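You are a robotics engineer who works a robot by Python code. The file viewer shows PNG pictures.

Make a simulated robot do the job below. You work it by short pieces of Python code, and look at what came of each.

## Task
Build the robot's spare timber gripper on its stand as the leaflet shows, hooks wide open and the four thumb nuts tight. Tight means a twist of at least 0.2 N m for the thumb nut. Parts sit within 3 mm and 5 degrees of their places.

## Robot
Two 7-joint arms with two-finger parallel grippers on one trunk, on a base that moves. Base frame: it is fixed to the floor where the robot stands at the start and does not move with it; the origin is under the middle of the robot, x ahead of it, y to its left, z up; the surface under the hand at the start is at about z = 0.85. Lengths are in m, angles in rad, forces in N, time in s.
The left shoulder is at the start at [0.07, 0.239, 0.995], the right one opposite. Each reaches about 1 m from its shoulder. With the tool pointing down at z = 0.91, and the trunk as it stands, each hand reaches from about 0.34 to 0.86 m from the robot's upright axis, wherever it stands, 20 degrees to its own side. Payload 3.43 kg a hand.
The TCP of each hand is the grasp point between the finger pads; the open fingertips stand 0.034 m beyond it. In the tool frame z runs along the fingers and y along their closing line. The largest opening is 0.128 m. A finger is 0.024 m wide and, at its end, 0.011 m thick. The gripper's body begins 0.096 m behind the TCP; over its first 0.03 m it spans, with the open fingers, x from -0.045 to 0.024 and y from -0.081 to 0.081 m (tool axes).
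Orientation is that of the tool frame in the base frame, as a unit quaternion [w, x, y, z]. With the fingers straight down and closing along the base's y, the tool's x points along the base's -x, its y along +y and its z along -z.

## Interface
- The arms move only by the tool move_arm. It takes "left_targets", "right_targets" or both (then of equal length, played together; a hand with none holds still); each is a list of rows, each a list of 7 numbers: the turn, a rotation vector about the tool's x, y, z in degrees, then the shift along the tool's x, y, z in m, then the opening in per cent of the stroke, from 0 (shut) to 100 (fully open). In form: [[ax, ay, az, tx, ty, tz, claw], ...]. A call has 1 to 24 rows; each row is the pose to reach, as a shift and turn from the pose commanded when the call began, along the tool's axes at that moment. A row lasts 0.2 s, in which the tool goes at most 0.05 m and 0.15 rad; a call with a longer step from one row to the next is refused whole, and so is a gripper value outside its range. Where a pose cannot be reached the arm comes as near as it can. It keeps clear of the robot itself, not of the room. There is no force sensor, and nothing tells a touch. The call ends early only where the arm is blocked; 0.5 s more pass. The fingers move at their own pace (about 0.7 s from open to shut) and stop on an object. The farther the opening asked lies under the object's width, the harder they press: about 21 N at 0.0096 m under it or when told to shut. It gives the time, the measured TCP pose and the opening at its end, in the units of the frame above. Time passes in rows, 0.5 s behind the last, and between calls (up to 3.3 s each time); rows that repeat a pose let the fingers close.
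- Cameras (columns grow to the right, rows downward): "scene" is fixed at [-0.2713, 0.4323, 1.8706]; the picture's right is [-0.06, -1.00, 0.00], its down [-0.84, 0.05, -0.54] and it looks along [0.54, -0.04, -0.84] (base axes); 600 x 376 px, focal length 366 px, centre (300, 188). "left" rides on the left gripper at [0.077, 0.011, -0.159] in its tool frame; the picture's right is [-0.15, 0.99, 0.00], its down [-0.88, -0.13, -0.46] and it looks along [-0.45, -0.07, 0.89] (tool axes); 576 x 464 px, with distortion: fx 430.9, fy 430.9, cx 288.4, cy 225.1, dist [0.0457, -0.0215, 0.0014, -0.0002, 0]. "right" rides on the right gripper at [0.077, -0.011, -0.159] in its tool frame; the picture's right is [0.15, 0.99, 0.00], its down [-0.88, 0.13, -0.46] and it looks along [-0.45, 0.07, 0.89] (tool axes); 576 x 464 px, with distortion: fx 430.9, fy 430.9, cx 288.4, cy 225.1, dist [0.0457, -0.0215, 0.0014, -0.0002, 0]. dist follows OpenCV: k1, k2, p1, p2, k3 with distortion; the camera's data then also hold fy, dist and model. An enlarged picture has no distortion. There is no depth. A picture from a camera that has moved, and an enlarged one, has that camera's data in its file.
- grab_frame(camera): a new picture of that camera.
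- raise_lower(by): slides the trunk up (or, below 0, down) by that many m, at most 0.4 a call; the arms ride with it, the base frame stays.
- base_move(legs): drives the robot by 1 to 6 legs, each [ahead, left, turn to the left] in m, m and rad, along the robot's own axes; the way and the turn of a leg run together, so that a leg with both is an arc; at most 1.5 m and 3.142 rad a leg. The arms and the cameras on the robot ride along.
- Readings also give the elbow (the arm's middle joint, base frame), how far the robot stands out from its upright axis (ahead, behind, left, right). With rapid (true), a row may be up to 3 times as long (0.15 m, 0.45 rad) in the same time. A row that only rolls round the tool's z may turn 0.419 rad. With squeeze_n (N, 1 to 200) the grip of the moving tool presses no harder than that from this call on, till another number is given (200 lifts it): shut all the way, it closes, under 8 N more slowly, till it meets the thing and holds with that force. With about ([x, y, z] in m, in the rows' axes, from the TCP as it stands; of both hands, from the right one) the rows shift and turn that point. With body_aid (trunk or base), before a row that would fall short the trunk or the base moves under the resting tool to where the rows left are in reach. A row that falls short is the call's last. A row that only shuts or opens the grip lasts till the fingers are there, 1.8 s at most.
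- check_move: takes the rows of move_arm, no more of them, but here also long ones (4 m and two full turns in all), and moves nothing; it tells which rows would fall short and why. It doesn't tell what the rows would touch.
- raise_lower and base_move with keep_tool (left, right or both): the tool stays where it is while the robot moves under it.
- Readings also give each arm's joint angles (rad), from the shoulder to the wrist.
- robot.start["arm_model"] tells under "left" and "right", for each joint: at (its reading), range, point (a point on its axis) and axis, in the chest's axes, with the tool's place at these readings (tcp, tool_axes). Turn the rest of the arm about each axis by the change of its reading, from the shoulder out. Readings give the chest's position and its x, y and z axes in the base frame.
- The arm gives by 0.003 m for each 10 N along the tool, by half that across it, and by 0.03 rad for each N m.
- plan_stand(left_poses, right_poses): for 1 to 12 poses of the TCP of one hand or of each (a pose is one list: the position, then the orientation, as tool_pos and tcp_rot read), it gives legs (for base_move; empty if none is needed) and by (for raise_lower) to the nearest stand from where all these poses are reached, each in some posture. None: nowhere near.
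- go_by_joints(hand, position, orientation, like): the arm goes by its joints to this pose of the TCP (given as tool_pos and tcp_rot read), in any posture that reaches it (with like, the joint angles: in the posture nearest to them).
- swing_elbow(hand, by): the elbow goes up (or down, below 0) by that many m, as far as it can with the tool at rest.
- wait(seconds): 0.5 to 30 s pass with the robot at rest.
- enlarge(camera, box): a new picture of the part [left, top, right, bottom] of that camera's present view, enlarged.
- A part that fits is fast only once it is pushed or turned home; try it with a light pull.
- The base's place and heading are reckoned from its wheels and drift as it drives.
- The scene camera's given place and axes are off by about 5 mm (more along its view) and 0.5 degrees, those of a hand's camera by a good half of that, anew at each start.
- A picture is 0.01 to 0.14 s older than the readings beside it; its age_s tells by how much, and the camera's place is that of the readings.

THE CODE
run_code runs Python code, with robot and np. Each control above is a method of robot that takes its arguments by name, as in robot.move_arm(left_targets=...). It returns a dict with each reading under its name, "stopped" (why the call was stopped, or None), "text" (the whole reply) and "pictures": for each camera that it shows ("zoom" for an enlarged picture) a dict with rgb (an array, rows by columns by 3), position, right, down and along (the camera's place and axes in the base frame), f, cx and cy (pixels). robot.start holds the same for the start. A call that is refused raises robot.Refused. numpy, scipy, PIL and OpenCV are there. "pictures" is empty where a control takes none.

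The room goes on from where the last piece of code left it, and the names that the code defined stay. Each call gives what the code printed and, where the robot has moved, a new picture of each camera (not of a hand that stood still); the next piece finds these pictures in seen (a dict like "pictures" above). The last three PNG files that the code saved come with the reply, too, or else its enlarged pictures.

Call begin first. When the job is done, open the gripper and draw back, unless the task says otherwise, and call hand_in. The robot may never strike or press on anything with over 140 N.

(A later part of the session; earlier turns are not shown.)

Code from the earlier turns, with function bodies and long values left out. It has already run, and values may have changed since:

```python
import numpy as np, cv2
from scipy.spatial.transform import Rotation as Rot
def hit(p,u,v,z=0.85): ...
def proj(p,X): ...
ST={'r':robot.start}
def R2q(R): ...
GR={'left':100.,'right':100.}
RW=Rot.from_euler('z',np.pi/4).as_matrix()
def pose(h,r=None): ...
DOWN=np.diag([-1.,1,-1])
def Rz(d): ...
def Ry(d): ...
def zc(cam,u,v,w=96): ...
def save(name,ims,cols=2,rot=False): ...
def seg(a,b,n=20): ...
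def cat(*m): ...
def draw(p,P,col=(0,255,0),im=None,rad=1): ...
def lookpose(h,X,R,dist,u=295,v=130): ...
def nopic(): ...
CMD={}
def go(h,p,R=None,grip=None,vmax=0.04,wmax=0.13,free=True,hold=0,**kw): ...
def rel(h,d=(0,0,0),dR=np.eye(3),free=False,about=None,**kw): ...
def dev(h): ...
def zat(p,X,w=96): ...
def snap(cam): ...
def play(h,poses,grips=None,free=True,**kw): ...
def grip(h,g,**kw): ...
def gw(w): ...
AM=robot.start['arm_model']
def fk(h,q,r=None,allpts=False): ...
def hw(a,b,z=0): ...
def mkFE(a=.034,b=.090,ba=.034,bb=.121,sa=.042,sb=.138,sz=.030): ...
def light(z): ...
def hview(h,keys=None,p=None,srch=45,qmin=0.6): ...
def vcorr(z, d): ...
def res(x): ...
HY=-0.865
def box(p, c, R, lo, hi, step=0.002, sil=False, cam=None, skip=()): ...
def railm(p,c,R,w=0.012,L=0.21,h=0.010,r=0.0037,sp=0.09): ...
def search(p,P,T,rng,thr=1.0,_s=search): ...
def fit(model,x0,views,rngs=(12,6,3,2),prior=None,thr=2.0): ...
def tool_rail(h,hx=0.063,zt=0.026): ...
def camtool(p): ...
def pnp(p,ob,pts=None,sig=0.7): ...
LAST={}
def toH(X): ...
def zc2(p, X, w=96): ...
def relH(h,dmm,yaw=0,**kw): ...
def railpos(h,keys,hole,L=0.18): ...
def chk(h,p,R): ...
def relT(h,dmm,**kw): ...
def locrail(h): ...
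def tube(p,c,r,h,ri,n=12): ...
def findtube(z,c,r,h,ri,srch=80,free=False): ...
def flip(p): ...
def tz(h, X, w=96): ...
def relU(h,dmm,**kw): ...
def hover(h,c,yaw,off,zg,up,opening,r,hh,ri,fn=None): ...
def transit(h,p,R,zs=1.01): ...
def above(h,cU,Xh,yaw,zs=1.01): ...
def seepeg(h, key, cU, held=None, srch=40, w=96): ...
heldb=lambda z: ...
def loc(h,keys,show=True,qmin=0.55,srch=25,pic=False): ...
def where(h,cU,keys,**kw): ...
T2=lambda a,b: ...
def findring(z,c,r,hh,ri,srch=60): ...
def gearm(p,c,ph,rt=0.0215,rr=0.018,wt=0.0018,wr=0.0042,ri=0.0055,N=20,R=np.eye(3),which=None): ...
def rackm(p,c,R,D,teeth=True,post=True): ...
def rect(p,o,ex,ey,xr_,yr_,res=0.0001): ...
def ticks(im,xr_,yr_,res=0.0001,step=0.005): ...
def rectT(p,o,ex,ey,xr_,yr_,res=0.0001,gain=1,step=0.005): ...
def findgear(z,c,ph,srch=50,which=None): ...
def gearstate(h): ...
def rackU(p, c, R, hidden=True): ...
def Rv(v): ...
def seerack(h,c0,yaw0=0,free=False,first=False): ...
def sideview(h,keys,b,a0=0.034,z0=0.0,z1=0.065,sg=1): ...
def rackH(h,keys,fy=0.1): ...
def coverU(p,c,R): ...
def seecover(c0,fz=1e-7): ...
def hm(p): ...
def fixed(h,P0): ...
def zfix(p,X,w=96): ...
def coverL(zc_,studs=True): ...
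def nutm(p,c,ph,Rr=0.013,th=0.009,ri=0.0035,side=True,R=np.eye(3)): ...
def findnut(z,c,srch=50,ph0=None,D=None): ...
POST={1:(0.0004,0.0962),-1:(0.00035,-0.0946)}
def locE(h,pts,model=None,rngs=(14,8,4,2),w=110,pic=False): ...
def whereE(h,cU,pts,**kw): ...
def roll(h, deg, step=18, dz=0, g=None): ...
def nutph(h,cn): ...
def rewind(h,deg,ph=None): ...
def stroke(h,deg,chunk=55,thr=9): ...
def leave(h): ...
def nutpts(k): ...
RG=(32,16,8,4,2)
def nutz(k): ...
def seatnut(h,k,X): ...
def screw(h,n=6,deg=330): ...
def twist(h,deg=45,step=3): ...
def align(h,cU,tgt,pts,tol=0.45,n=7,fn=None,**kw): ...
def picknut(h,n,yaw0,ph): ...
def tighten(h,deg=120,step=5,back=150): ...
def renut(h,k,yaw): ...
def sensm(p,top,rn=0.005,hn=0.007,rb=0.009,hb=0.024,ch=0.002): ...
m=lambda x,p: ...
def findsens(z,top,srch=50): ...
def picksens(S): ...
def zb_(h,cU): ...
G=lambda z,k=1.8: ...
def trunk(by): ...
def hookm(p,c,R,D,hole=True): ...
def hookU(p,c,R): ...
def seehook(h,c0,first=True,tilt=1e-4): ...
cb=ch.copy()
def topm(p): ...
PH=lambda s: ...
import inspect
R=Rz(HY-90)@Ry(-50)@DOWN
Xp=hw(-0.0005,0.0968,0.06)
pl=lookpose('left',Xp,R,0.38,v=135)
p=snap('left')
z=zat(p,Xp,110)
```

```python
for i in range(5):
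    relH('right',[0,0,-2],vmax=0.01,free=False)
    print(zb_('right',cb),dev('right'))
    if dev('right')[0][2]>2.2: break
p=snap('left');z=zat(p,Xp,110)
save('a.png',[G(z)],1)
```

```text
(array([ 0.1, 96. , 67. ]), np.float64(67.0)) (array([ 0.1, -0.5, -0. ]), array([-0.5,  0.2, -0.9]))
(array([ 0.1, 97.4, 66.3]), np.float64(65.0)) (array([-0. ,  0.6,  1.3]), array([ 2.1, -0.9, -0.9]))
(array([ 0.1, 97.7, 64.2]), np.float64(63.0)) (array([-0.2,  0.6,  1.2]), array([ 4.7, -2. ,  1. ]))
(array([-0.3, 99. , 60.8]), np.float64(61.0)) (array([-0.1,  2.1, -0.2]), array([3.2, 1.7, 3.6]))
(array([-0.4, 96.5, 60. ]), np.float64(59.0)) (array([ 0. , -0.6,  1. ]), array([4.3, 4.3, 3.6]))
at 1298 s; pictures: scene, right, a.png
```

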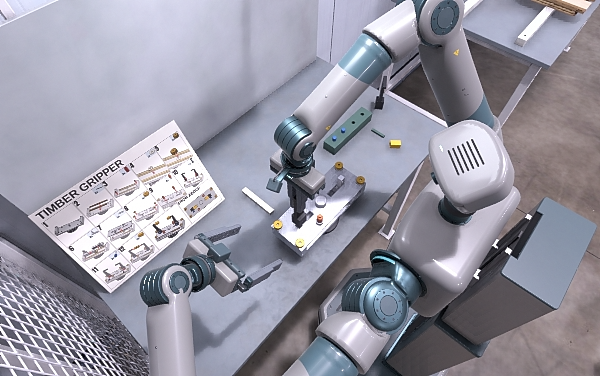

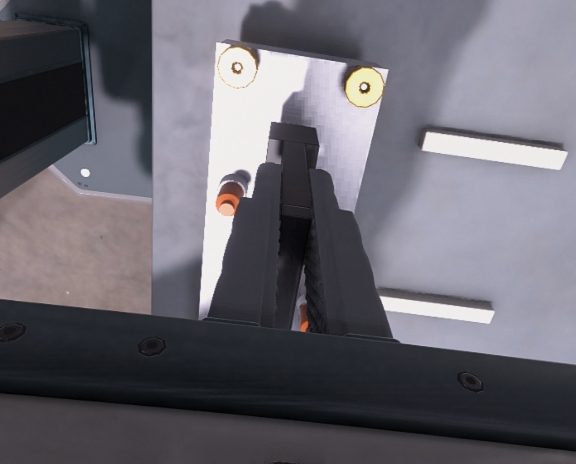

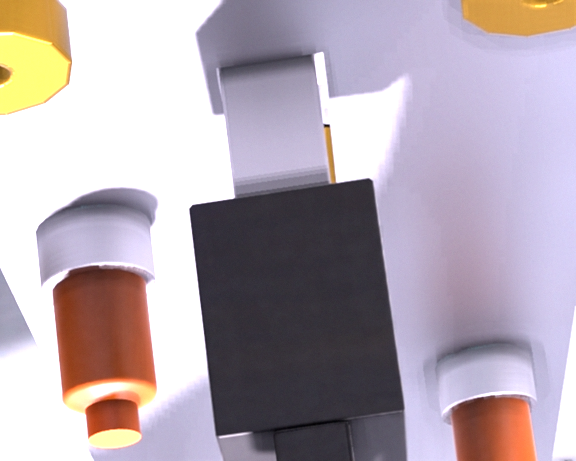

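```python
for i in range(14):
    relH('right',[0,0,-3 if i<7 else -1.5],vmax=0.01,free=False)
    print(zb_('right',cb),dev('right'))
    if dev('right')[0][2]>3.0: break
p=snap('left');z=zat(p,Xp,130)
save('a.png',[G(z)],1)
```

```text
(array([ 0.9, 97.3, 57.2]), np.float64(56.0)) (array([0.9, 0.3, 1.2]), array([ 3.9, -0.1,  2.8]))
(array([-0. , 97.7, 55.1]), np.float64(53.0)) (array([-0.2,  1.1,  2.1]), array([ 0.2, -1.6,  3.6]))
(array([ 0.3, 96.9, 52. ]), np.float64(50.0)) (array([0.1, 0.3, 2. ]), array([ 0.2, -1.6,  3.6]))
(array([ 0.1, 96.6, 48.7]), np.float64(47.0)) (array([-0.2,  0.1,  1.7]), array([ 0.2, -1.6,  3.6]))
(array([ 0.1, 97.2, 43.1]), np.float64(44.0)) (array([-0. ,  0.9, -0.9]), array([-2.4, -0.5,  3.6]))
(array([ 0.8, 97.3, 41.9]), np.float64(41.0)) (array([0.7, 1. , 0.9]), array([-2.4, -0.5,  3.6]))
(array([ 0.9, 96.9, 38.3]), np.float64(38.0)) (array([0.7, 0.3, 0.3]), array([ 0.2, -1.6,  3.6]))
(array([ 0.9, 96.9, 38.1]), np.float64(36.5)) (array([0.7, 0.3, 1.6]), array([ 0.2, -1.6,  3.6]))
(array([ 0.9, 97.4, 36.9]), np.float64(35.0)) (array([0.7, 0.8, 1.9]), array([ 0.2, -1.6,  3.6]))
(array([ 0.8, 96.5, 36.2]), np.float64(33.5)) (array([ 0.5, -0.1,  2.7]), array([ 0.2, -1.6,  3.6]))
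(array([ 0.8, 96.5, 36.2]), np.float64(32.0)) (array([ 0.5, -0.1,  4.2]), array([ 0.2, -1.6,  3.6]))
at 1303 s; pictures: scene, right, a.png
```

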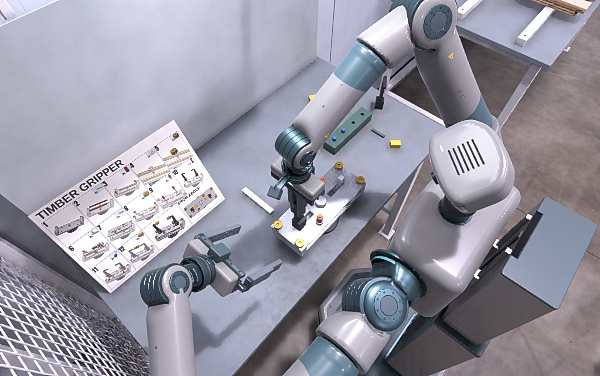

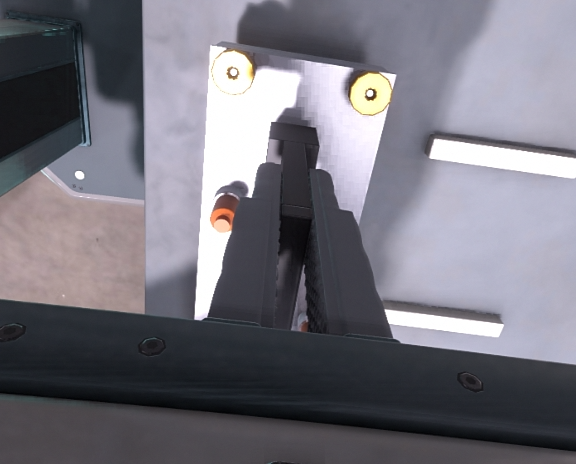

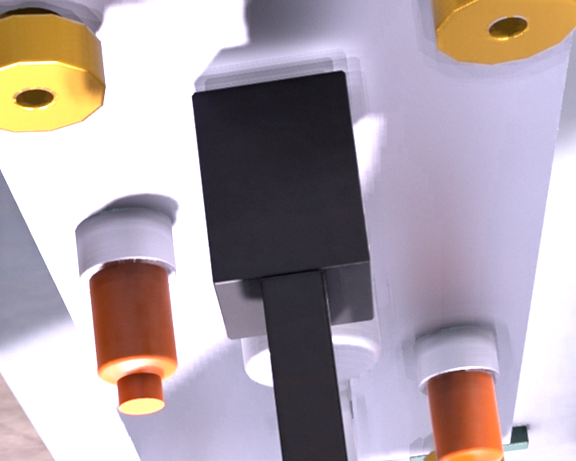

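```python
for i in range(2):
    relH('right',[0,0,-1.5],vmax=0.01,free=False)
    print(zb_('right',cb),dev('right'))
X=whereE('right',cb,PH(1),rngs=RG)
relH('right',[0,0,6],vmax=0.01,free=False)
print(zb_('right',cb),dev('right'))
X=whereE('right',cb,PH(1),rngs=RG)
x,q,ims=seehook('right',cb,first=False)
save('a.png',ims,2)
```

```text
(array([ 0.7, 96.6, 36.2]), np.float64(30.5)) (array([ 0.5, -0. ,  5.7]), array([ 0.2, -1.6,  3.6]))
(array([ 0.6, 96.3, 36.2]), np.float64(29.0)) (array([0.5, 0.1, 7.2]), array([-2.4, -0.5,  3.6]))
locE 5 [-0.  -0.   0.2  0.2  0.  -1.6] (0.07, 0.82)
part at [-0.85 96.77 36.6 ] (array([0.5, 0.1, 7.2]), array([-2.4, -0.5,  3.6]))
(array([ 0.5, 96.5, 36.2]), np.float64(35.0)) (array([0.7, 0.1, 1.2]), array([-1.3,  2.1,  3.6]))
locE 5 [ 0.  -0.   0.2  0.2 -0.1 -1.6] (0.06, 0.82)
part at [-0.86 96.77 36.61] (array([0.7, 0.1, 1.2]), array([-1.3,  2.1,  3.6]))
hook [   3.39   -0.13 -117.98] [ 0.    0.   -0.02] (0.22, 0.75)
at 1304 s; pictures: scene, a.png
```

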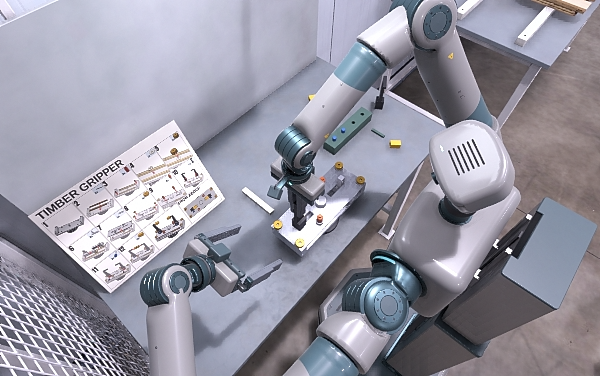

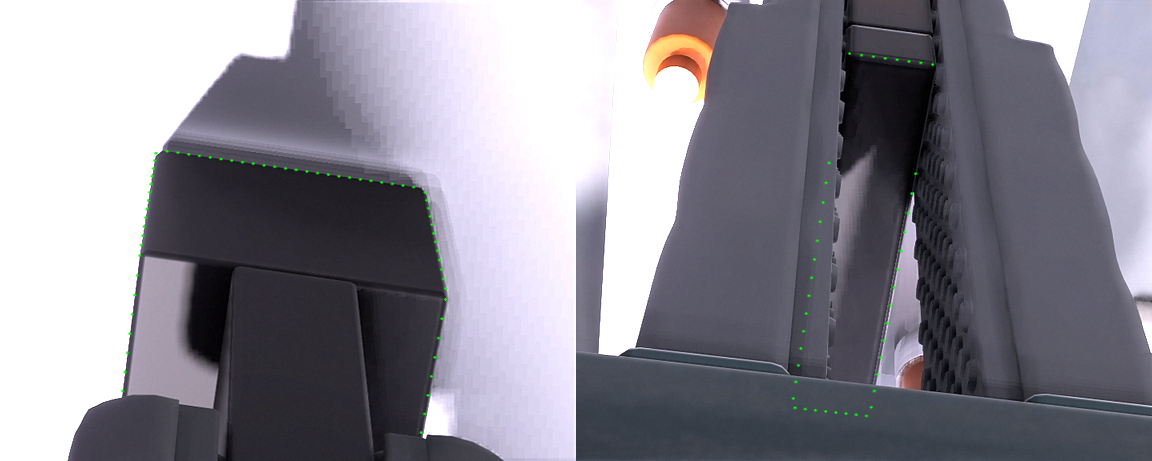

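```python
print(grip('right',gw(0.04)))
relH('right',[0,0,75],vmax=0.02)
p=snap('left');z=zat(p,hw(0,0.0968,0.10),200)
print(ST['r']['text'])
save('a.png',[G(z)],1)
```

```text
0.0399
time: 1306.3
left_tool_pos: [0.0878, 0.5343, 1.0763]
left_tcp_rot: [0.389, 0.353, 0.835, -0.165]
left_grip_width: 0.1275
left_joint angles: [1.993, 1.576, -1.616, 2.222, 2.477, -1.304, -0.894]
left_elbow: [-0.353, 0.5969, 1.1237]
right_tool_pos: [0.2101, 0.4129, 1.1313]
right_tcp_rot: [0.0, 0.389, 0.921, -0.001]
right_grip_width: 0.0399
right_joint angles: [2.669, -0.099, -1.977, 1.761, -0.436, 1.133, -0.232]
right_elbow: [0.3641, 0.1323, 1.4828]
right joints allow a turn about the tool's z of: [3.665, -3.491]
trunk travel left (down, up): [-0.593, 0.347]
robot x, y, heading: [0.0468, 0.0548, 0.788]
stands out: [0.449, 0.299, 0.744, 0.302]
chest position: [0.0505, 0.0576, 1.1123]
chest axes: [[0.707, 0.7072, -0.0021], [-0.7073, 0.707, -0.0024], [-0.0003, 0.0032, 1.0]]
at 1306 s; pictures: scene, right, a.png
```

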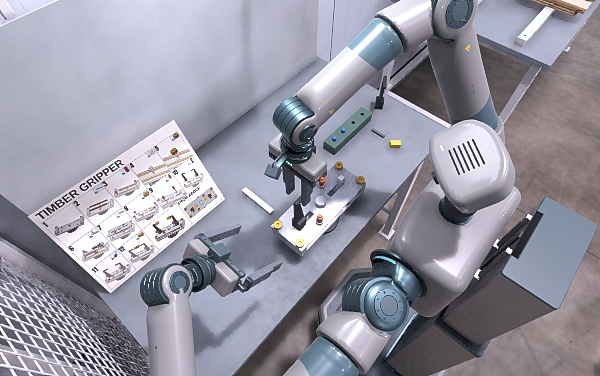

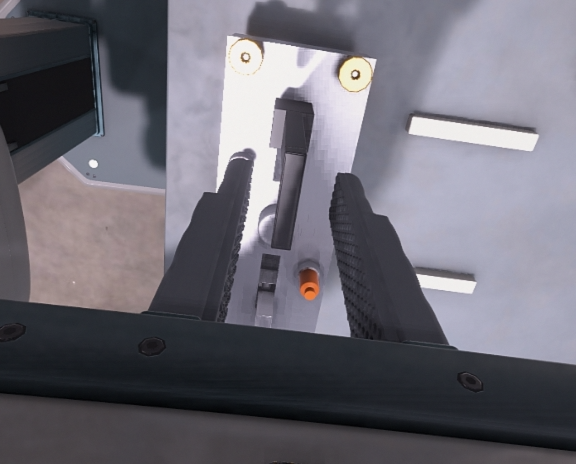

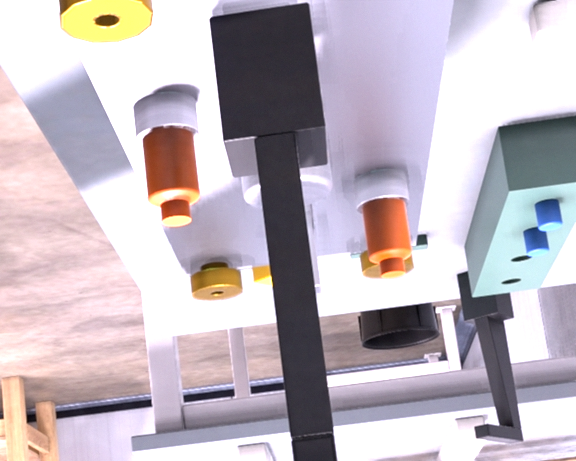

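```python
go('right',hw(0,-0.092,0.24))
roll('right',-180)
print(ST['r']['right_joint angles'],dev('right'))
go('right',hw(0,-0.060,0.19),vmax=0.025,hold=1)
print(ST['r']['right_joint angles'],dev('right'))
t,Rt=locE('right',PH(-1),rngs=RG)
p=LAST['p']
z=zc2(p,hw(0,-0.095,0.055),80)
Rh=Rz(HY)
m=lambda x,pp: box(pp,hw(x[0],x[1],0),Rh,(-.008,-.008,.036),(.008,.008,x[2]))
x,q=fit(m,[0.0003,-0.0946,0.066],[z],rngs=(10,6,3,2),prior=[1,1,1e-6],thr=1.0);print(x*1e3,q)
save('a.png',[draw(z,m(x,z)[0],im=G(z))],1)
```

```text
[2.808, 0.293, -2.171, 2.124, -0.487, 1.112, 2.745] (array([1.4, 0.4, 1.6]), array([1.9, 5.1, 0.8]))
[2.751, 0.187, -2.182, 2.169, -0.52, 0.955, 2.806] (array([-0. , -1.3,  1.1]), array([0. , 3.7, 4.5]))
locE 4 [ 0.  -0.   1.9 -1.8 -0.  -2.9] (0.11, 0.82)
[  0.3901 -95.1259  66.    ] (0.63, 0.43)
at 1312 s; pictures: scene, right, a.png
```

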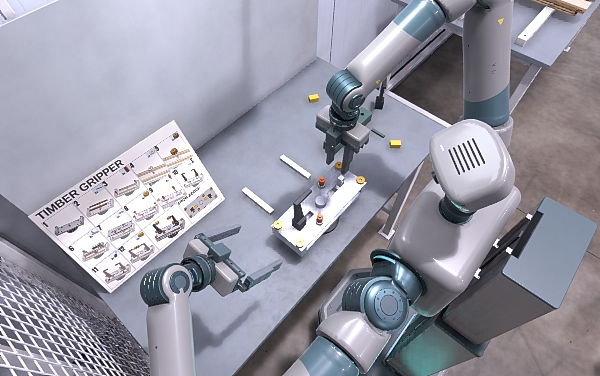

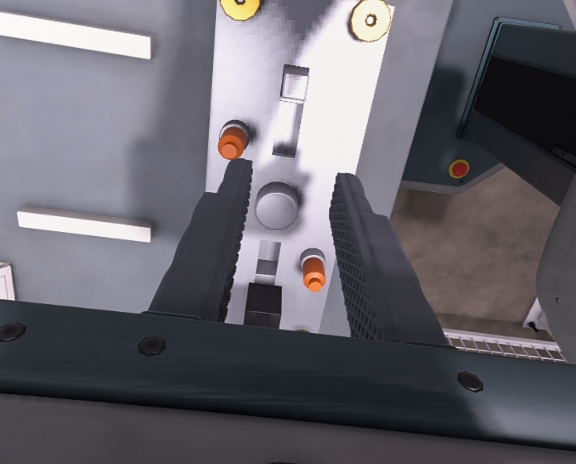

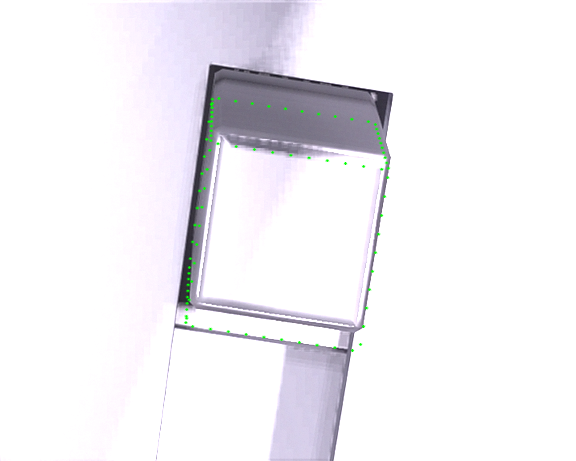

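```python
go('right',hw(0,-0.092,0.19),vmax=0.025,hold=1)
print(ST['r']['right_joint angles'],dev('right'))
t,Rt=locE('right',PH(-1),rngs=RG)
p=LAST['p']
z=zc2(p,hw(0,-0.095,0.055),80)
def postm(x,pp):
    c=lambda a,b,zz:hw(x[0]+a,x[1]+b,zz);s=x[2];zt=0.066
    return cat(seg(c(-s,-s,zt),c(s,-s,zt),14),seg(c(-s,s,zt),c(s,s,zt),14),seg(c(-s,-s,zt),c(-s,s,zt),14),seg(c(s,-s,zt),c(s,s,zt),14))
x,q=fit(postm,[0.0003,-0.0950,0.0072],[z],rngs=(10,6,3,2),prior=[1,1,1],thr=1.0);print(x*1e3,q)
m=lambda x,pp: box(pp,hw(x[0],x[1],0),Rh,(-.008,-.008,.036),(.008,.008,0.064))
save('a.png',[draw(z,postm(x,z)[0]),draw(z,m(x,z)[0])],2)
```

```text
[2.768, 0.253, -2.218, 2.218, -0.55, 0.96, 2.784] (array([-1. ,  0.4,  1.8]), array([0. , 3.2, 4. ]))
locE 5 [-0.8  1.   0.4  0.3  0.   1. ] (0.12, 0.77)
[  0.1585 -94.2468   7.441 ] (0.17, 0.86)
at 1313 s; pictures: scene, right, a.png
```

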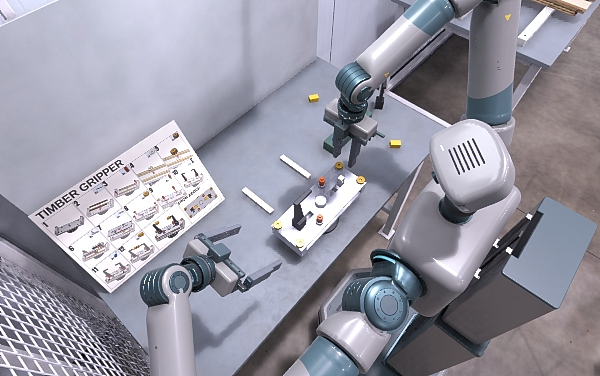

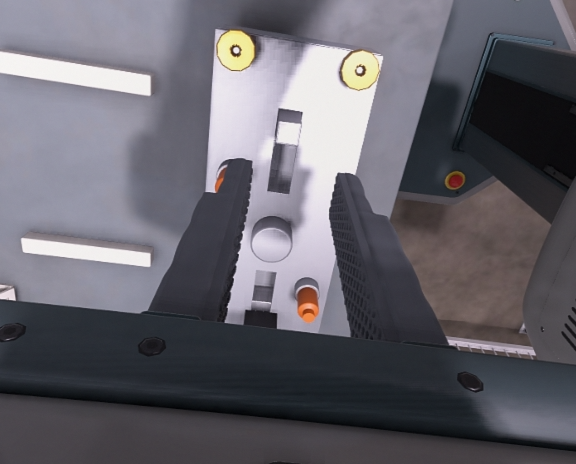

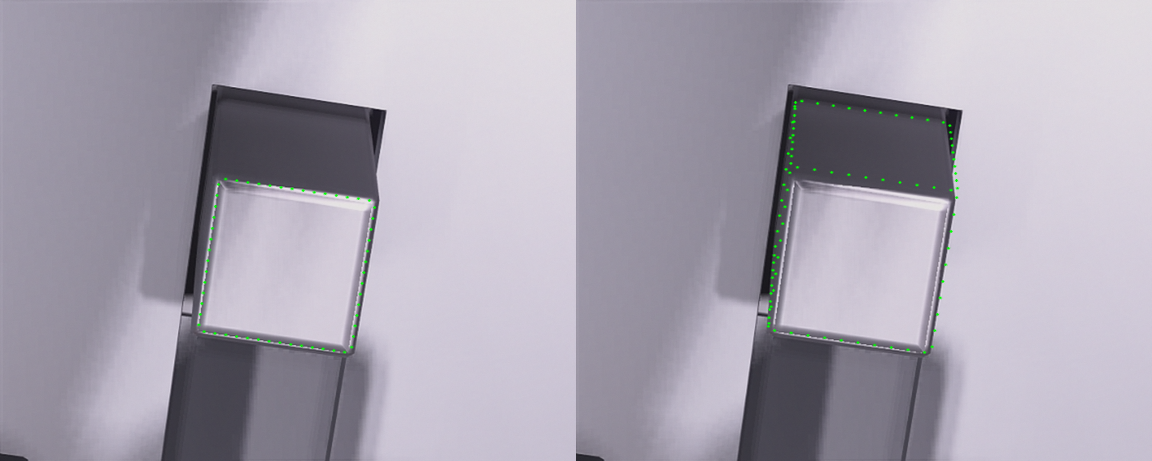

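```python
POST[-1]=(0.0002,-0.0944)
hb=np.array([0.572,-0.48,0.8497]);yw=-239
go('right',hw(0,-0.092,0.24))
go('right',hb+Rz(yw)@[-0.003,0,0.118]+[0,0,0.10],Rz(yw)@DOWN,hold=1)
print(ST['r']['right_joint angles'],dev('right'))
p=snap('right')
z=zat(p,hb+[0,0,0.06],220)
save('a.png',[G(z)],1)
```

```text
[2.484, 1.192, -2.215, 1.806, -1.225, 1.719, 1.566] (array([-1.4, -0.2, -0.6]), array([-0.8,  3.9, -2.1]))
at 1318 s; pictures: scene, right, a.png
```

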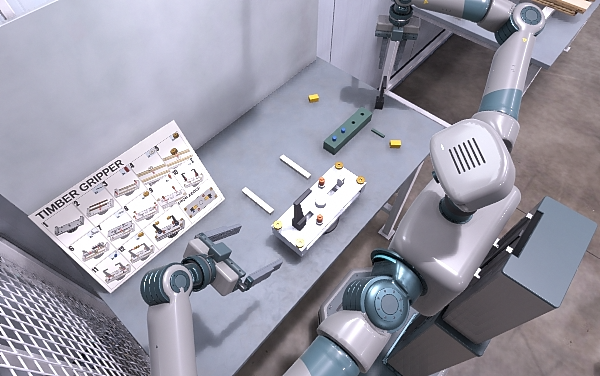

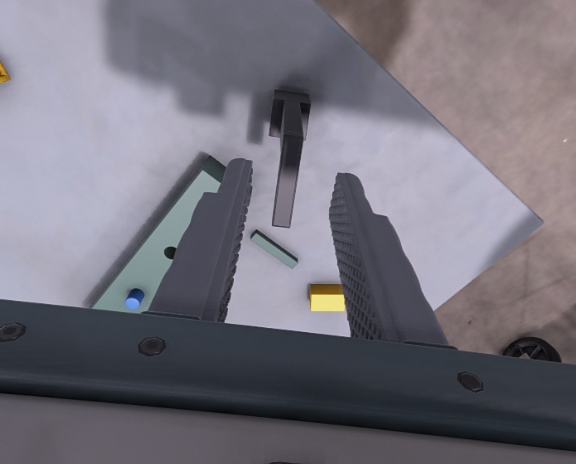

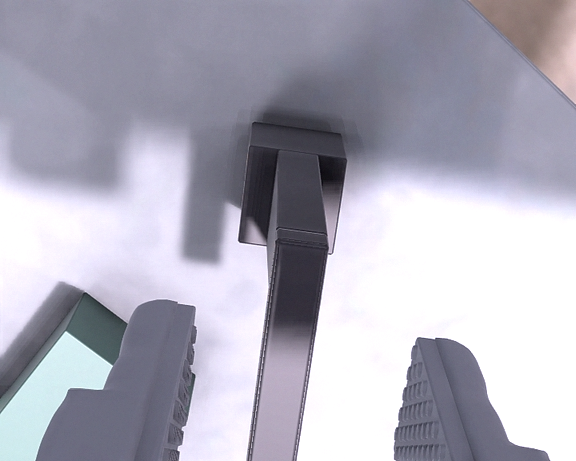

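```python
z=zat(p,hb+Rz(yw)@[0.012,0,0.095],260)
m=lambda x,pp:hookU(pp,[x[0],x[1],0.8497],Rz(x[2]))
x0=[hb[0],hb[1],yw]
x,q=fit(m,x0,[z],rngs=(24,14,8,4,2),prior=[1,1,100],thr=1.0);print(x,q)
save('a.png',[draw(z,m(x0,z)[0],im=G(z)),draw(z,m(x,z)[0],im=G(z))],2)
```

```text
[   0.5732   -0.4833 -238.4305] (0.37, 0.81)
at 1318 s; pictures: a.png
```

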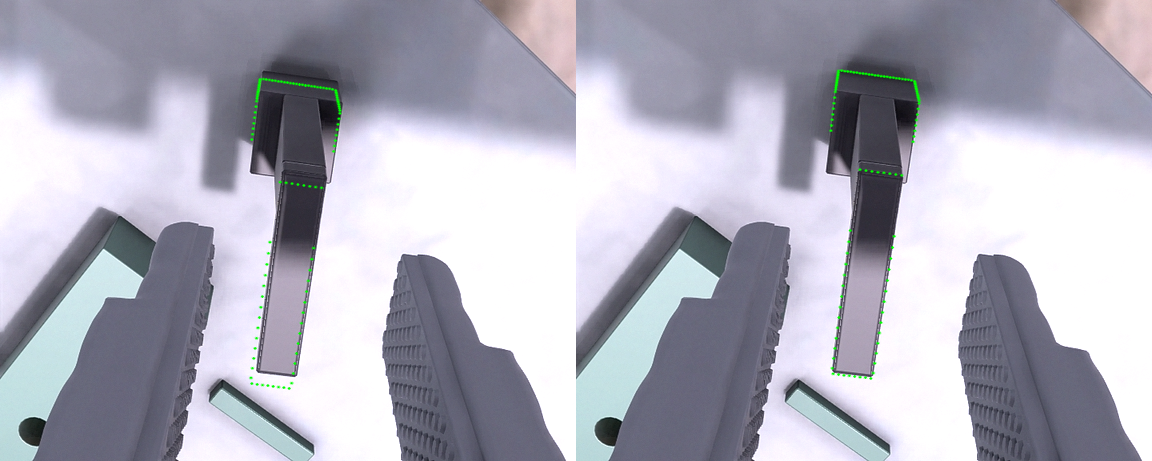

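```python
hb=np.array([x[0],x[1],0.8497]);yw=x[2]
tp=hb+Rz(yw)@[-0.003,0,0.118]
go('right',tp+[0,0,0.06],Rz(yw)@DOWN,vmax=0.025)
go('right',tp,vmax=0.02,hold=2)
print(dev('right'))
snap('right')
x,q,ims=seehook('right',[0.003,0,-0.118],first=False)
save('a.png',ims,2)
```

```text
(array([0.1, 0.4, 0.2]), array([ 3.6,  0.8, -2. ]))
hook [   3.76   -0.66 -118.  ] [ 0.    0.   -0.22] (0.45, 0.67)
at 1320 s; pictures: scene, right, a.png
```

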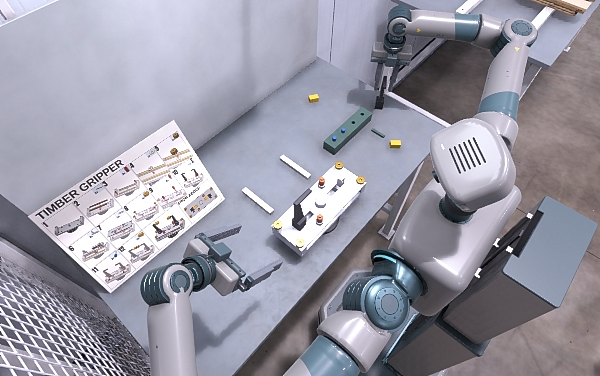

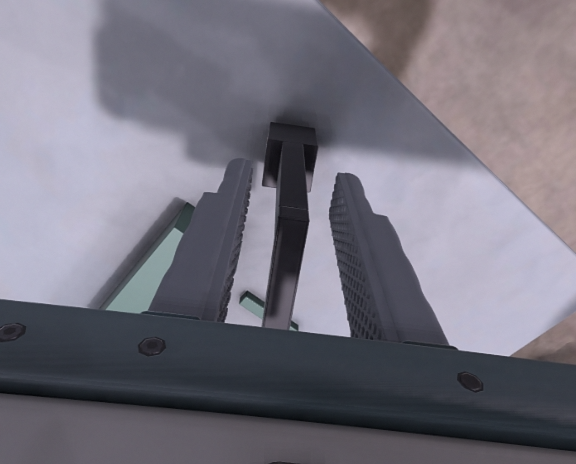

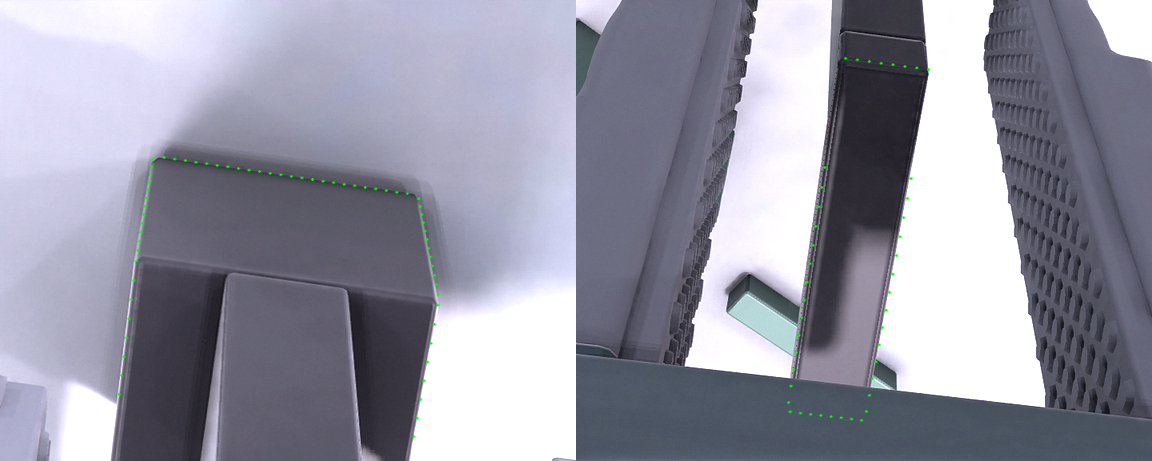

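```python
relU('right',[0.4,-0.6,0],hold=1)
print(grip('right',gw(0.018)));print(grip('right',gw(0.012)));print(grip('right',gw(0.008)));print(grip('right',0),dev('right'))
rel('right',[0,0,0.01],vmax=0.005);rel('right',[0,0,0.06],vmax=0.02,hold=1)
snap('right')
x,q,ims=seehook('right',[0.0033,0,-0.118],first=False,tilt=10)
x,q,ims=seehook('right',[0.0033,0,-0.118],first=False)
cb=x[:3].copy()
save('a.png',ims,2)
```

```text
0.0182
0.0121
0.012
0.012 (array([0.6, 1. , 0.7]), array([-0.7, -0.1, -3.9]))
hook [   3.19   -0.14 -118.  ] [-0.    0.34  0.05] (0.13, 0.72)
hook [   3.22   -0.15 -118.  ] [-0.    0.    0.05] (0.22, 0.64)
at 1325 s; pictures: scene, right, a.png
```

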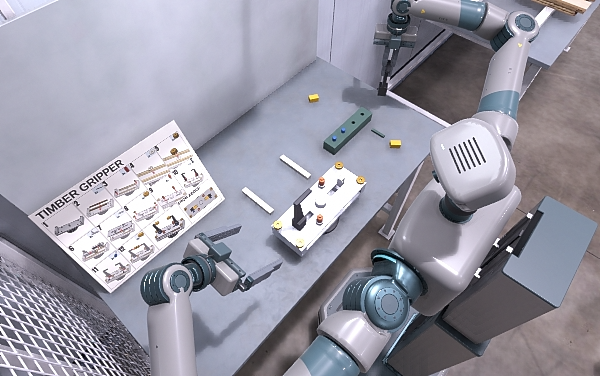

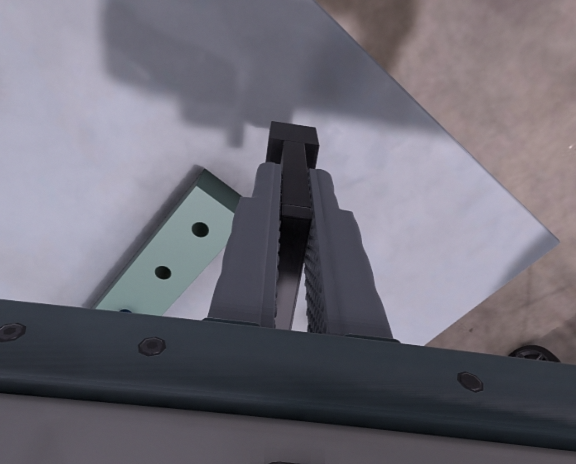

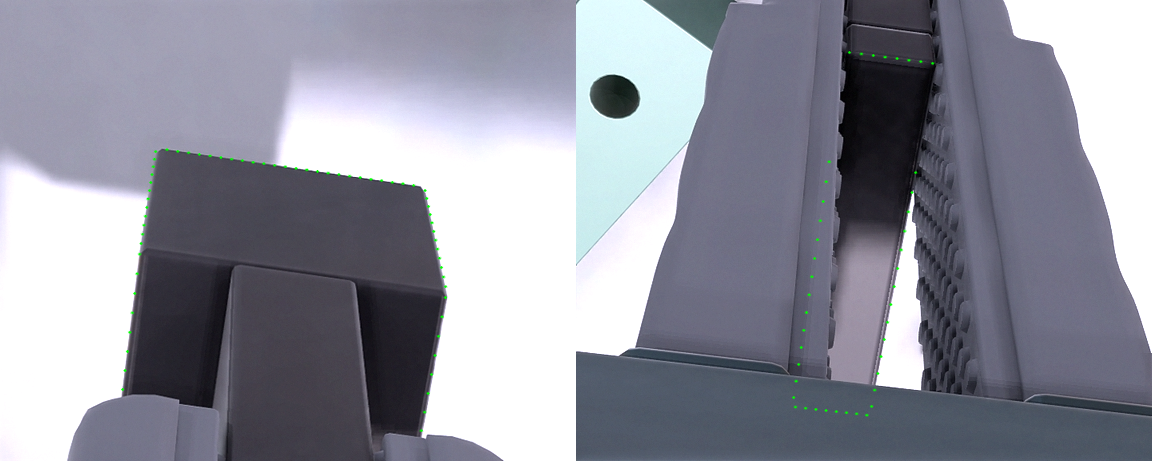

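```python
above('right',cb,hw(POST[-1][0],POST[-1][1],0.095),HY-270,zs=1.125)
print(ST['r']['right_joint angles'],zb_('right',cb))
relH('right',[0,0,-24],vmax=0.01,hold=1)
X=align('right',cb,POST[-1],PH(-1),rngs=RG)
print(np.round(Rot.from_matrix(camtool(LAST['p'])[1]@(Rz(HY-270)@DOWN).T).as_rotvec(degrees=True),2))
```

```text
[2.613, 0.377, -1.984, 2.185, -0.702, 1.169, 2.991] (array([ -0.6, -94.2,  94.4]), np.float64(94.9))
locE 5 [-0.1 -0.6  1.6  0.2  4.4 -0.2] (0.05, 0.79)
part at [  0.12 -94.37  70.96] (array([ 0.4, -0.3, -0.8]), array([-2.7, -3.1,  5.4]))
[-0.14  0.03  0.19]
at 1331 s; pictures: scene, right, 2919_zoom.png, 2920_zoom.png, 2921_zoom.png
```

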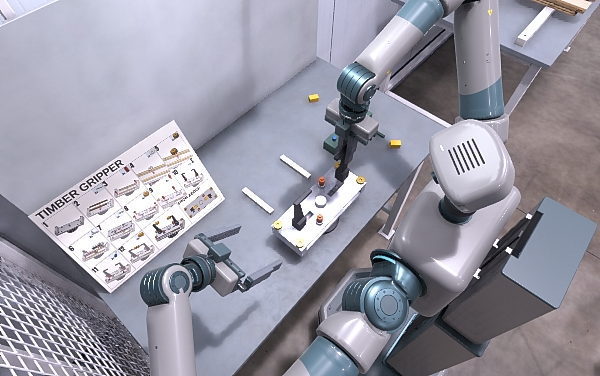

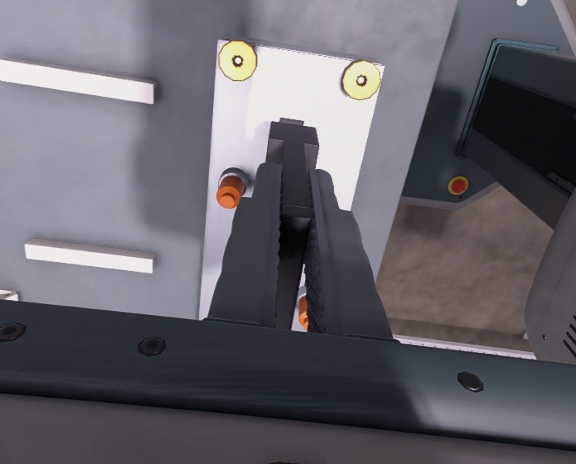

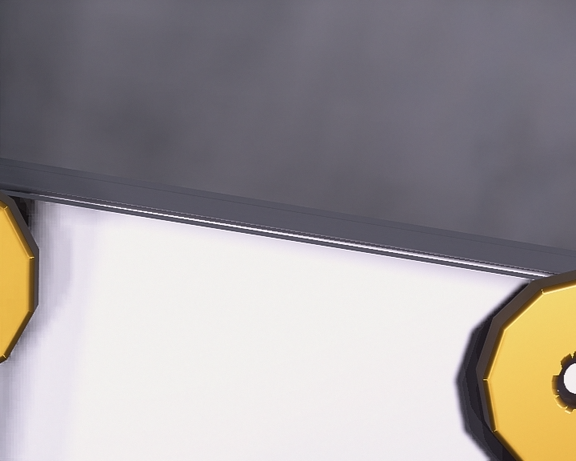

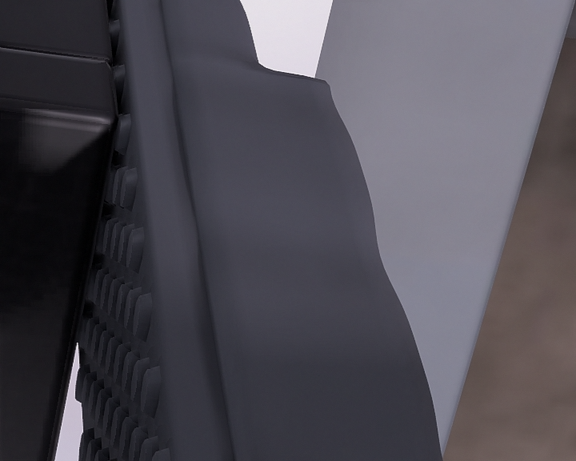

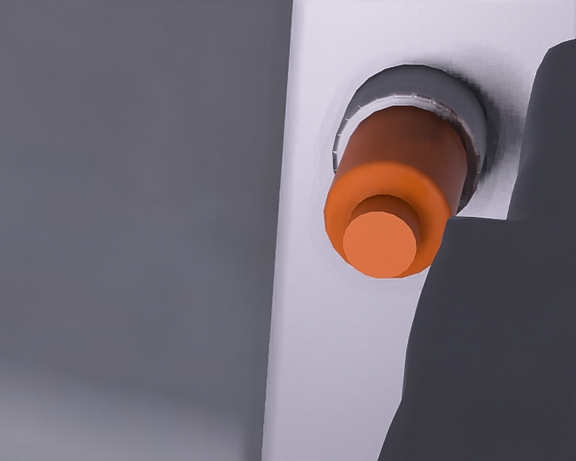

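```python
for i in range(22):
    relH('right',[0,0,-2 if (i<6 or i>11) else -3],vmax=0.01,free=False)
    print(zb_('right',cb),dev('right'))
    zz=zb_('right',cb)[0][2]
    if dev('right')[0][2]>(3.0 if zz>39 else 6): break
X=whereE('right',cb,PH(-1),rngs=RG);print(ST['r']['right_joint angles'])
nopic()
```

```text
(array([  0.4, -94.8,  68.5]), np.float64(68.9)) (array([-0.1, -0.1, -0.4]), array([-2.7, -3.1,  5.4]))
(array([  1.7, -94.2,  66.4]), np.float64(66.9)) (array([ 1.3,  0.5, -0.5]), array([-2.7, -3.1,  5.4]))
(array([  1.8, -94.6,  66.2]), np.float64(64.9)) (array([1.2, 0.3, 1.3]), array([-4.6, -3.8,  5.4]))
(array([  0.7, -95.7,  62. ]), np.float64(62.9)) (array([ 0.1, -0.7, -0.9]), array([-4.6, -3.8,  5.4]))
(array([  1.1, -93.6,  61.6]), np.float64(60.9)) (array([0.5, 1.3, 0.7]), array([-4.6, -3.8,  5.4]))
(array([  0.1, -95.1,  59. ]), np.float64(58.9)) (array([-0.6, -0.5,  0.1]), array([-2. , -4.9,  5.4]))
(array([  0.7, -95.1,  56.8]), np.float64(55.9)) (array([-0.1, -0.3,  0.9]), array([-3.8, -5.7,  0.9]))
(array([  0.4, -95.6,  54. ]), np.float64(52.9)) (array([-0.3, -1.5,  1.1]), array([ 2.5, -5.3,  0.9]))
(array([  1. , -93.9,  49.8]), np.float64(49.9)) (array([ 0.1,  0.4, -0.1]), array([ 0.6, -6. ,  3.5]))
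(array([  0. , -94. ,  46.9]), np.float64(46.9)) (array([-0.9,  0. , -0. ]), array([ 3.3, -7.1,  3.5]))
(array([  0.9, -96.4,  45. ]), np.float64(43.9)) (array([ 0.9, -2.3,  1.1]), array([2.1, 1. , 3.5]))
(array([ -0.2, -95.3,  40.2]), np.float64(40.9)) (array([-0.3, -0.7, -0.7]), array([-1.6, -0.5,  3.5]))
(array([  1.3, -95.2,  39.2]), np.float64(38.9)) (array([ 0.7, -1. ,  0.3]), array([ 1.7, -3.4,  0.9]))
(array([  0.3, -95. ,  36.7]), np.float64(36.9)) (array([-0.1, -0.5, -0.2]), array([-0.9, -2.3,  0.9]))
(array([ -0. , -95.4,  36.5]), np.float64(34.9)) (array([-0.2, -0.8,  1.6]), array([-1.6, -0.5,  3.5]))
(array([ -0.1, -95.3,  36.5]), np.float64(32.9)) (array([-0.3, -0.5,  3.6]), array([-3.5, -1.2,  3.5]))
(array([  0.1, -95.2,  36.5]), np.float64(30.9)) (array([-0.5, -0.8,  5.6]), array([-0.1, -4.2,  2.7]))
(array([  0.2, -95.1,  36.4]), np.float64(28.9)) (array([-0.4, -0.7,  7.5]), array([-0.1, -4.2,  2.7]))
locE 5 [-0.1  0.4  0.   1.9  2.5 -0.6] (0.04, 0.78)
part at [  0.16 -94.51  37.2 ] (array([-0.4, -0.7,  7.5]), array([-0.1, -4.2,  2.7]))
[2.611, 0.307, -2.122, 2.281, -0.766, 0.965, 3.002]
at 1340 s; pictures: scene, right
```

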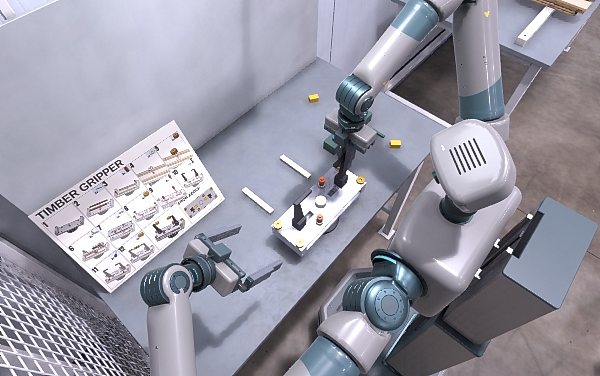

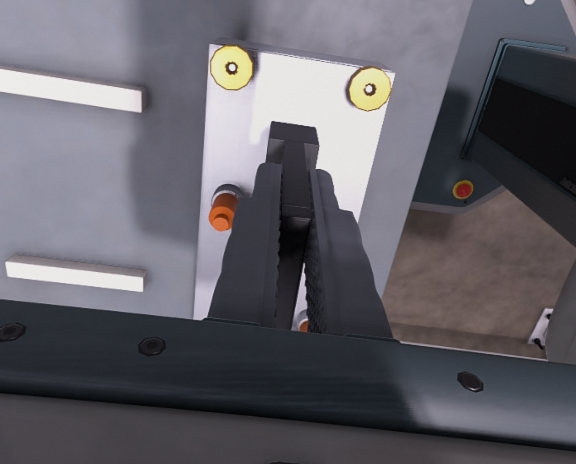

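```python
relH('right',[0,0,6.5],vmax=0.01,free=False)
print(grip('right',gw(0.04)))
relH('right',[0,0,85],vmax=0.02)
roll('right',180)
print(ST['r']['right_joint angles'])
print(AM['right']['range'],AM['left']['range'])
```

```text
0.0399
[2.059, 0.417, -1.276, 2.142, -0.929, 1.71, 0.281]
[[-1.15192, 2.96706], [-0.40143, 2.56563], [-2.56563, 2.56563], [0.03491, 2.51327], [-2.86234, 2.86234], [-2.00713, 2.00713], [-3.00197, 3.00197]] [[-1.15192, 2.96706], [-0.40143, 2.56563], [-2.56563, 2.56563], [0.03491, 2.51327], [-2.86234, 2.86234], [-2.00713, 2.00713], [-3.00197, 3.00197]]
at 1346 s; pictures: scene, right
```

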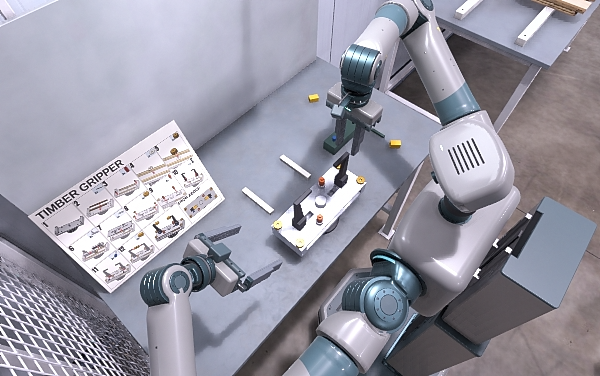

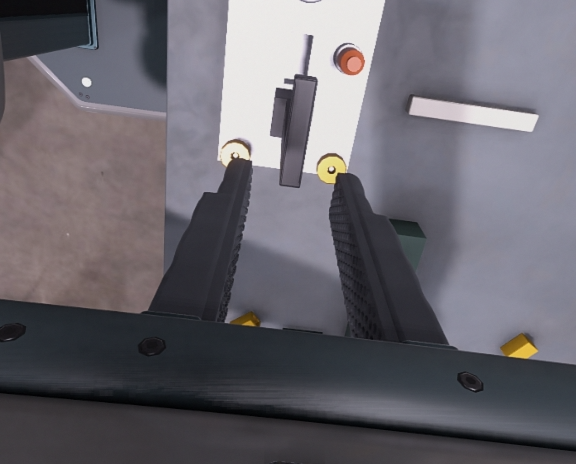

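```python
q=np.array(ST['r']['right_joint angles']);print(np.round(fk('right',q,allpts=True),3))
def ps(h,L):
    r=robot.plan_stand(**{h+'_poses':[[float(x) for x in RW@p]+list(R2q(RW@R)) for p,R in L]});print(r['text'])
def pinT(th):  # pin: underside of the head and direction, in tool axes
    d=np.array([-np.sin(np.radians(th)),0,np.cos(np.radians(th))]);return np.array([-0.012,0,0.030])+d*0.003,d
for th in (50,65):
    o,d=pinT(th);R=Rz(HY)@Ry(-(90-th))@DOWN
    for b in (0.0968,-0.0945):
        L=[(hw(a,b,0.0545)-R@o,R) for a in (-0.06,-0.015)]
        print(th,b);ps('right',L)
    R=Rz(90)@Ry(-th)@Rz(180)@DOWN;print(R@d)
    ps('right',[(np.array([0.58,-0.2585,0.888+dz])-R@o,R) for dz in (0,0.06)])
```

```text
[[ 0.143 -0.16   1.113]
 [ 0.143 -0.237  1.113]
 [ 0.247 -0.289  1.168]
 [ 0.495 -0.382  1.311]
 [ 0.493 -0.274  1.346]
 [ 0.432 -0.056  1.377]
 [ 0.433 -0.056  1.322]
 [ 0.434 -0.056  1.141]]
50 0.0968
legs: [[-0.075, 0.0, 0.0]]
by: 0.0
50 -0.0945
legs: []
by: 0.3
[-0.  0. -1.]
legs: []
by: 0.0
65 0.0968
legs: [[-0.075, 0.0, 0.0]]
by: 0.0
65 -0.0945
legs: []
by: -0.2
[-0.  0. -1.]
legs: []
by: 0.0
at 1346 s; pictures: scene
```

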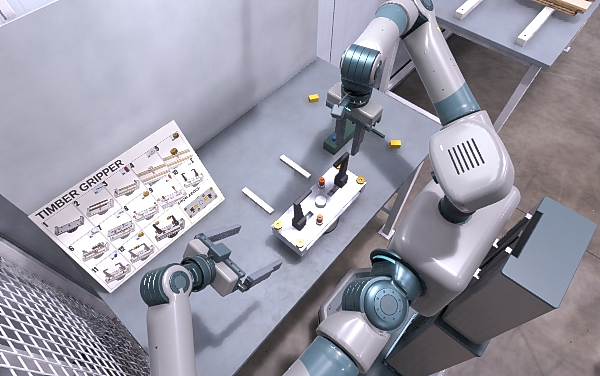

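```python
go('left',[0.52,0.33,1.15],Rz(-90)@DOWN)
rel('right',[0,0,0.03],free=True)
p=snap('scene')
for uv in [(599,375),(300,375),(599,188),(450,375)]: print(uv,hit(p,*uv,0.0))
P=np.array([[0.072-0.3-d,v,0.0] for d in (0,0.09,0.18) for v in np.linspace(-0.3,0.3,13)])
print(np.round(proj(p,P)[::6]))
print(ST['r']['stands out'])
```

```text
(599, 375) [-0.7887 -0.5452  0.    ]
(300, 375) [0.2379 0.3563 0.    ]
(599, 188) [-0.4553 -1.6048  0.    ]
(450, 375) [-0.2771 -0.0959  0.    ]
[[462. 332.]
 [430. 385.]
 [393. 446.]
 [453. 390.]
 [418. 452.]
 [477. 396.]
 [443. 459.]]
[0.527, 0.299, 0.665, 0.454]
at 1349 s; pictures: scene, right, left
```

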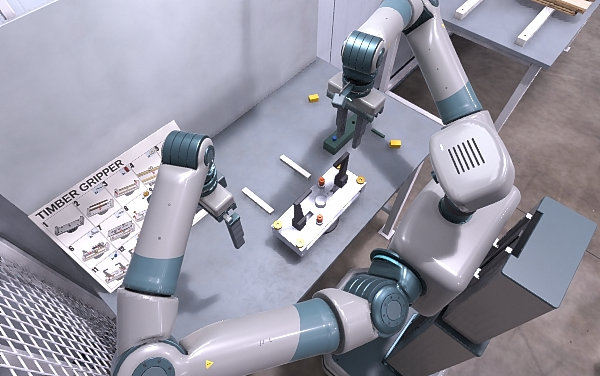

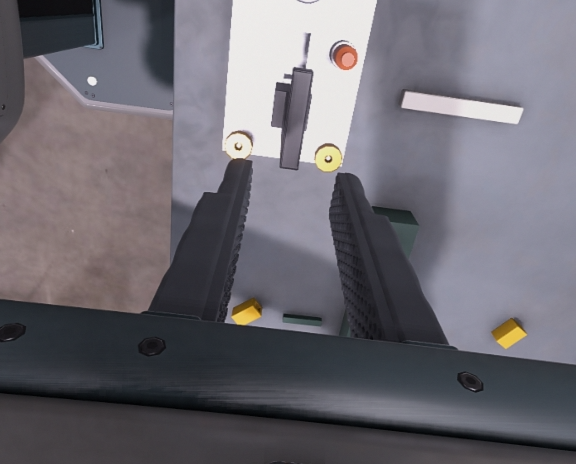

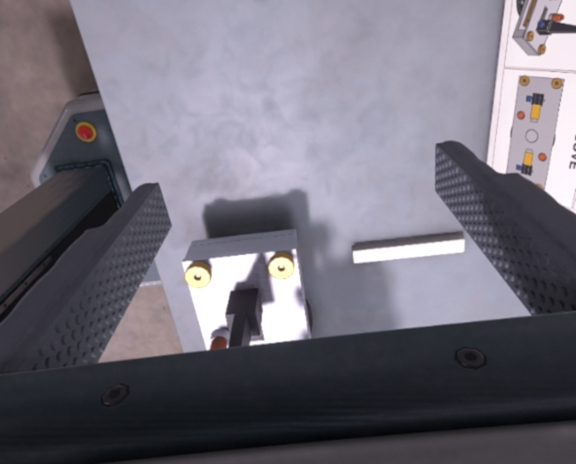

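```python
go('left',[0.47,0.36,1.17],Rz(-150)@Ry(-15)@DOWN)
p=snap('left')
P=np.array([[0.072-0.3-d,v,0.0] for d in (0,0.18) for v in np.linspace(-0.3,0.3,13)])
save('a.png',[np.rot90(draw(p,P),2).copy()],1);print(ST['r']['stands out'])
```

```text
[0.529, 0.299, 0.685, 0.454]
at 1351 s; pictures: scene, left, a.png
```

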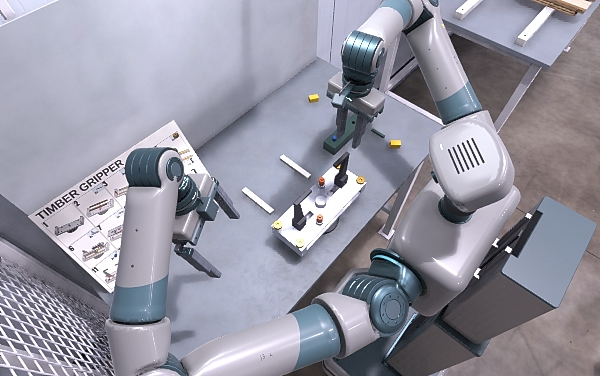

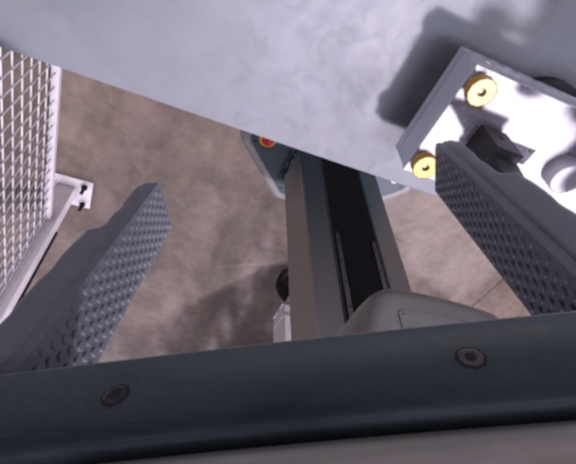

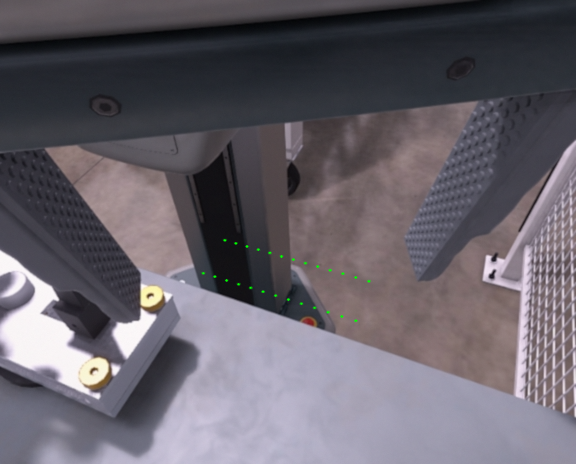

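```python
print(hit(p,281,270,0.0),hit(p,280,283,0.05))
z=zc('left',290,290,160)
s=snap('scene')
X=hit(p,281,270,0.0);print(proj(s,X))
save('a.png',[np.rot90(G(z),2).copy()],1)
```

```text
[-0.7651 -0.1297  0.    ] [-0.7951 -0.1354  0.05  ]
[[560.0509 455.2006]]
at 1351 s; pictures: a.png
```

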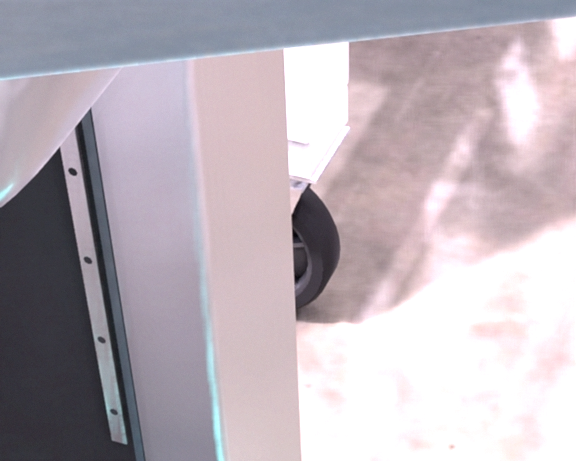

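```python
go('left',[0.52,0.33,1.15],Rz(-90)@DOWN)
go('right',[0.45,-0.40,1.17])
roll('right',-100)
go('right',[0.43,-0.40,1.17],Rz(-195)@Ry(-15)@DOWN)
p=snap('right')
save('a.png',[np.rot90(draw(p,P),2).copy()],1);print(ST['r']['right_joint angles'])
```

```text
[2.648, 1.176, -2.058, 1.981, -0.752, 2.012, 1.161]
at 1360 s; pictures: scene, right, left, a.png
```

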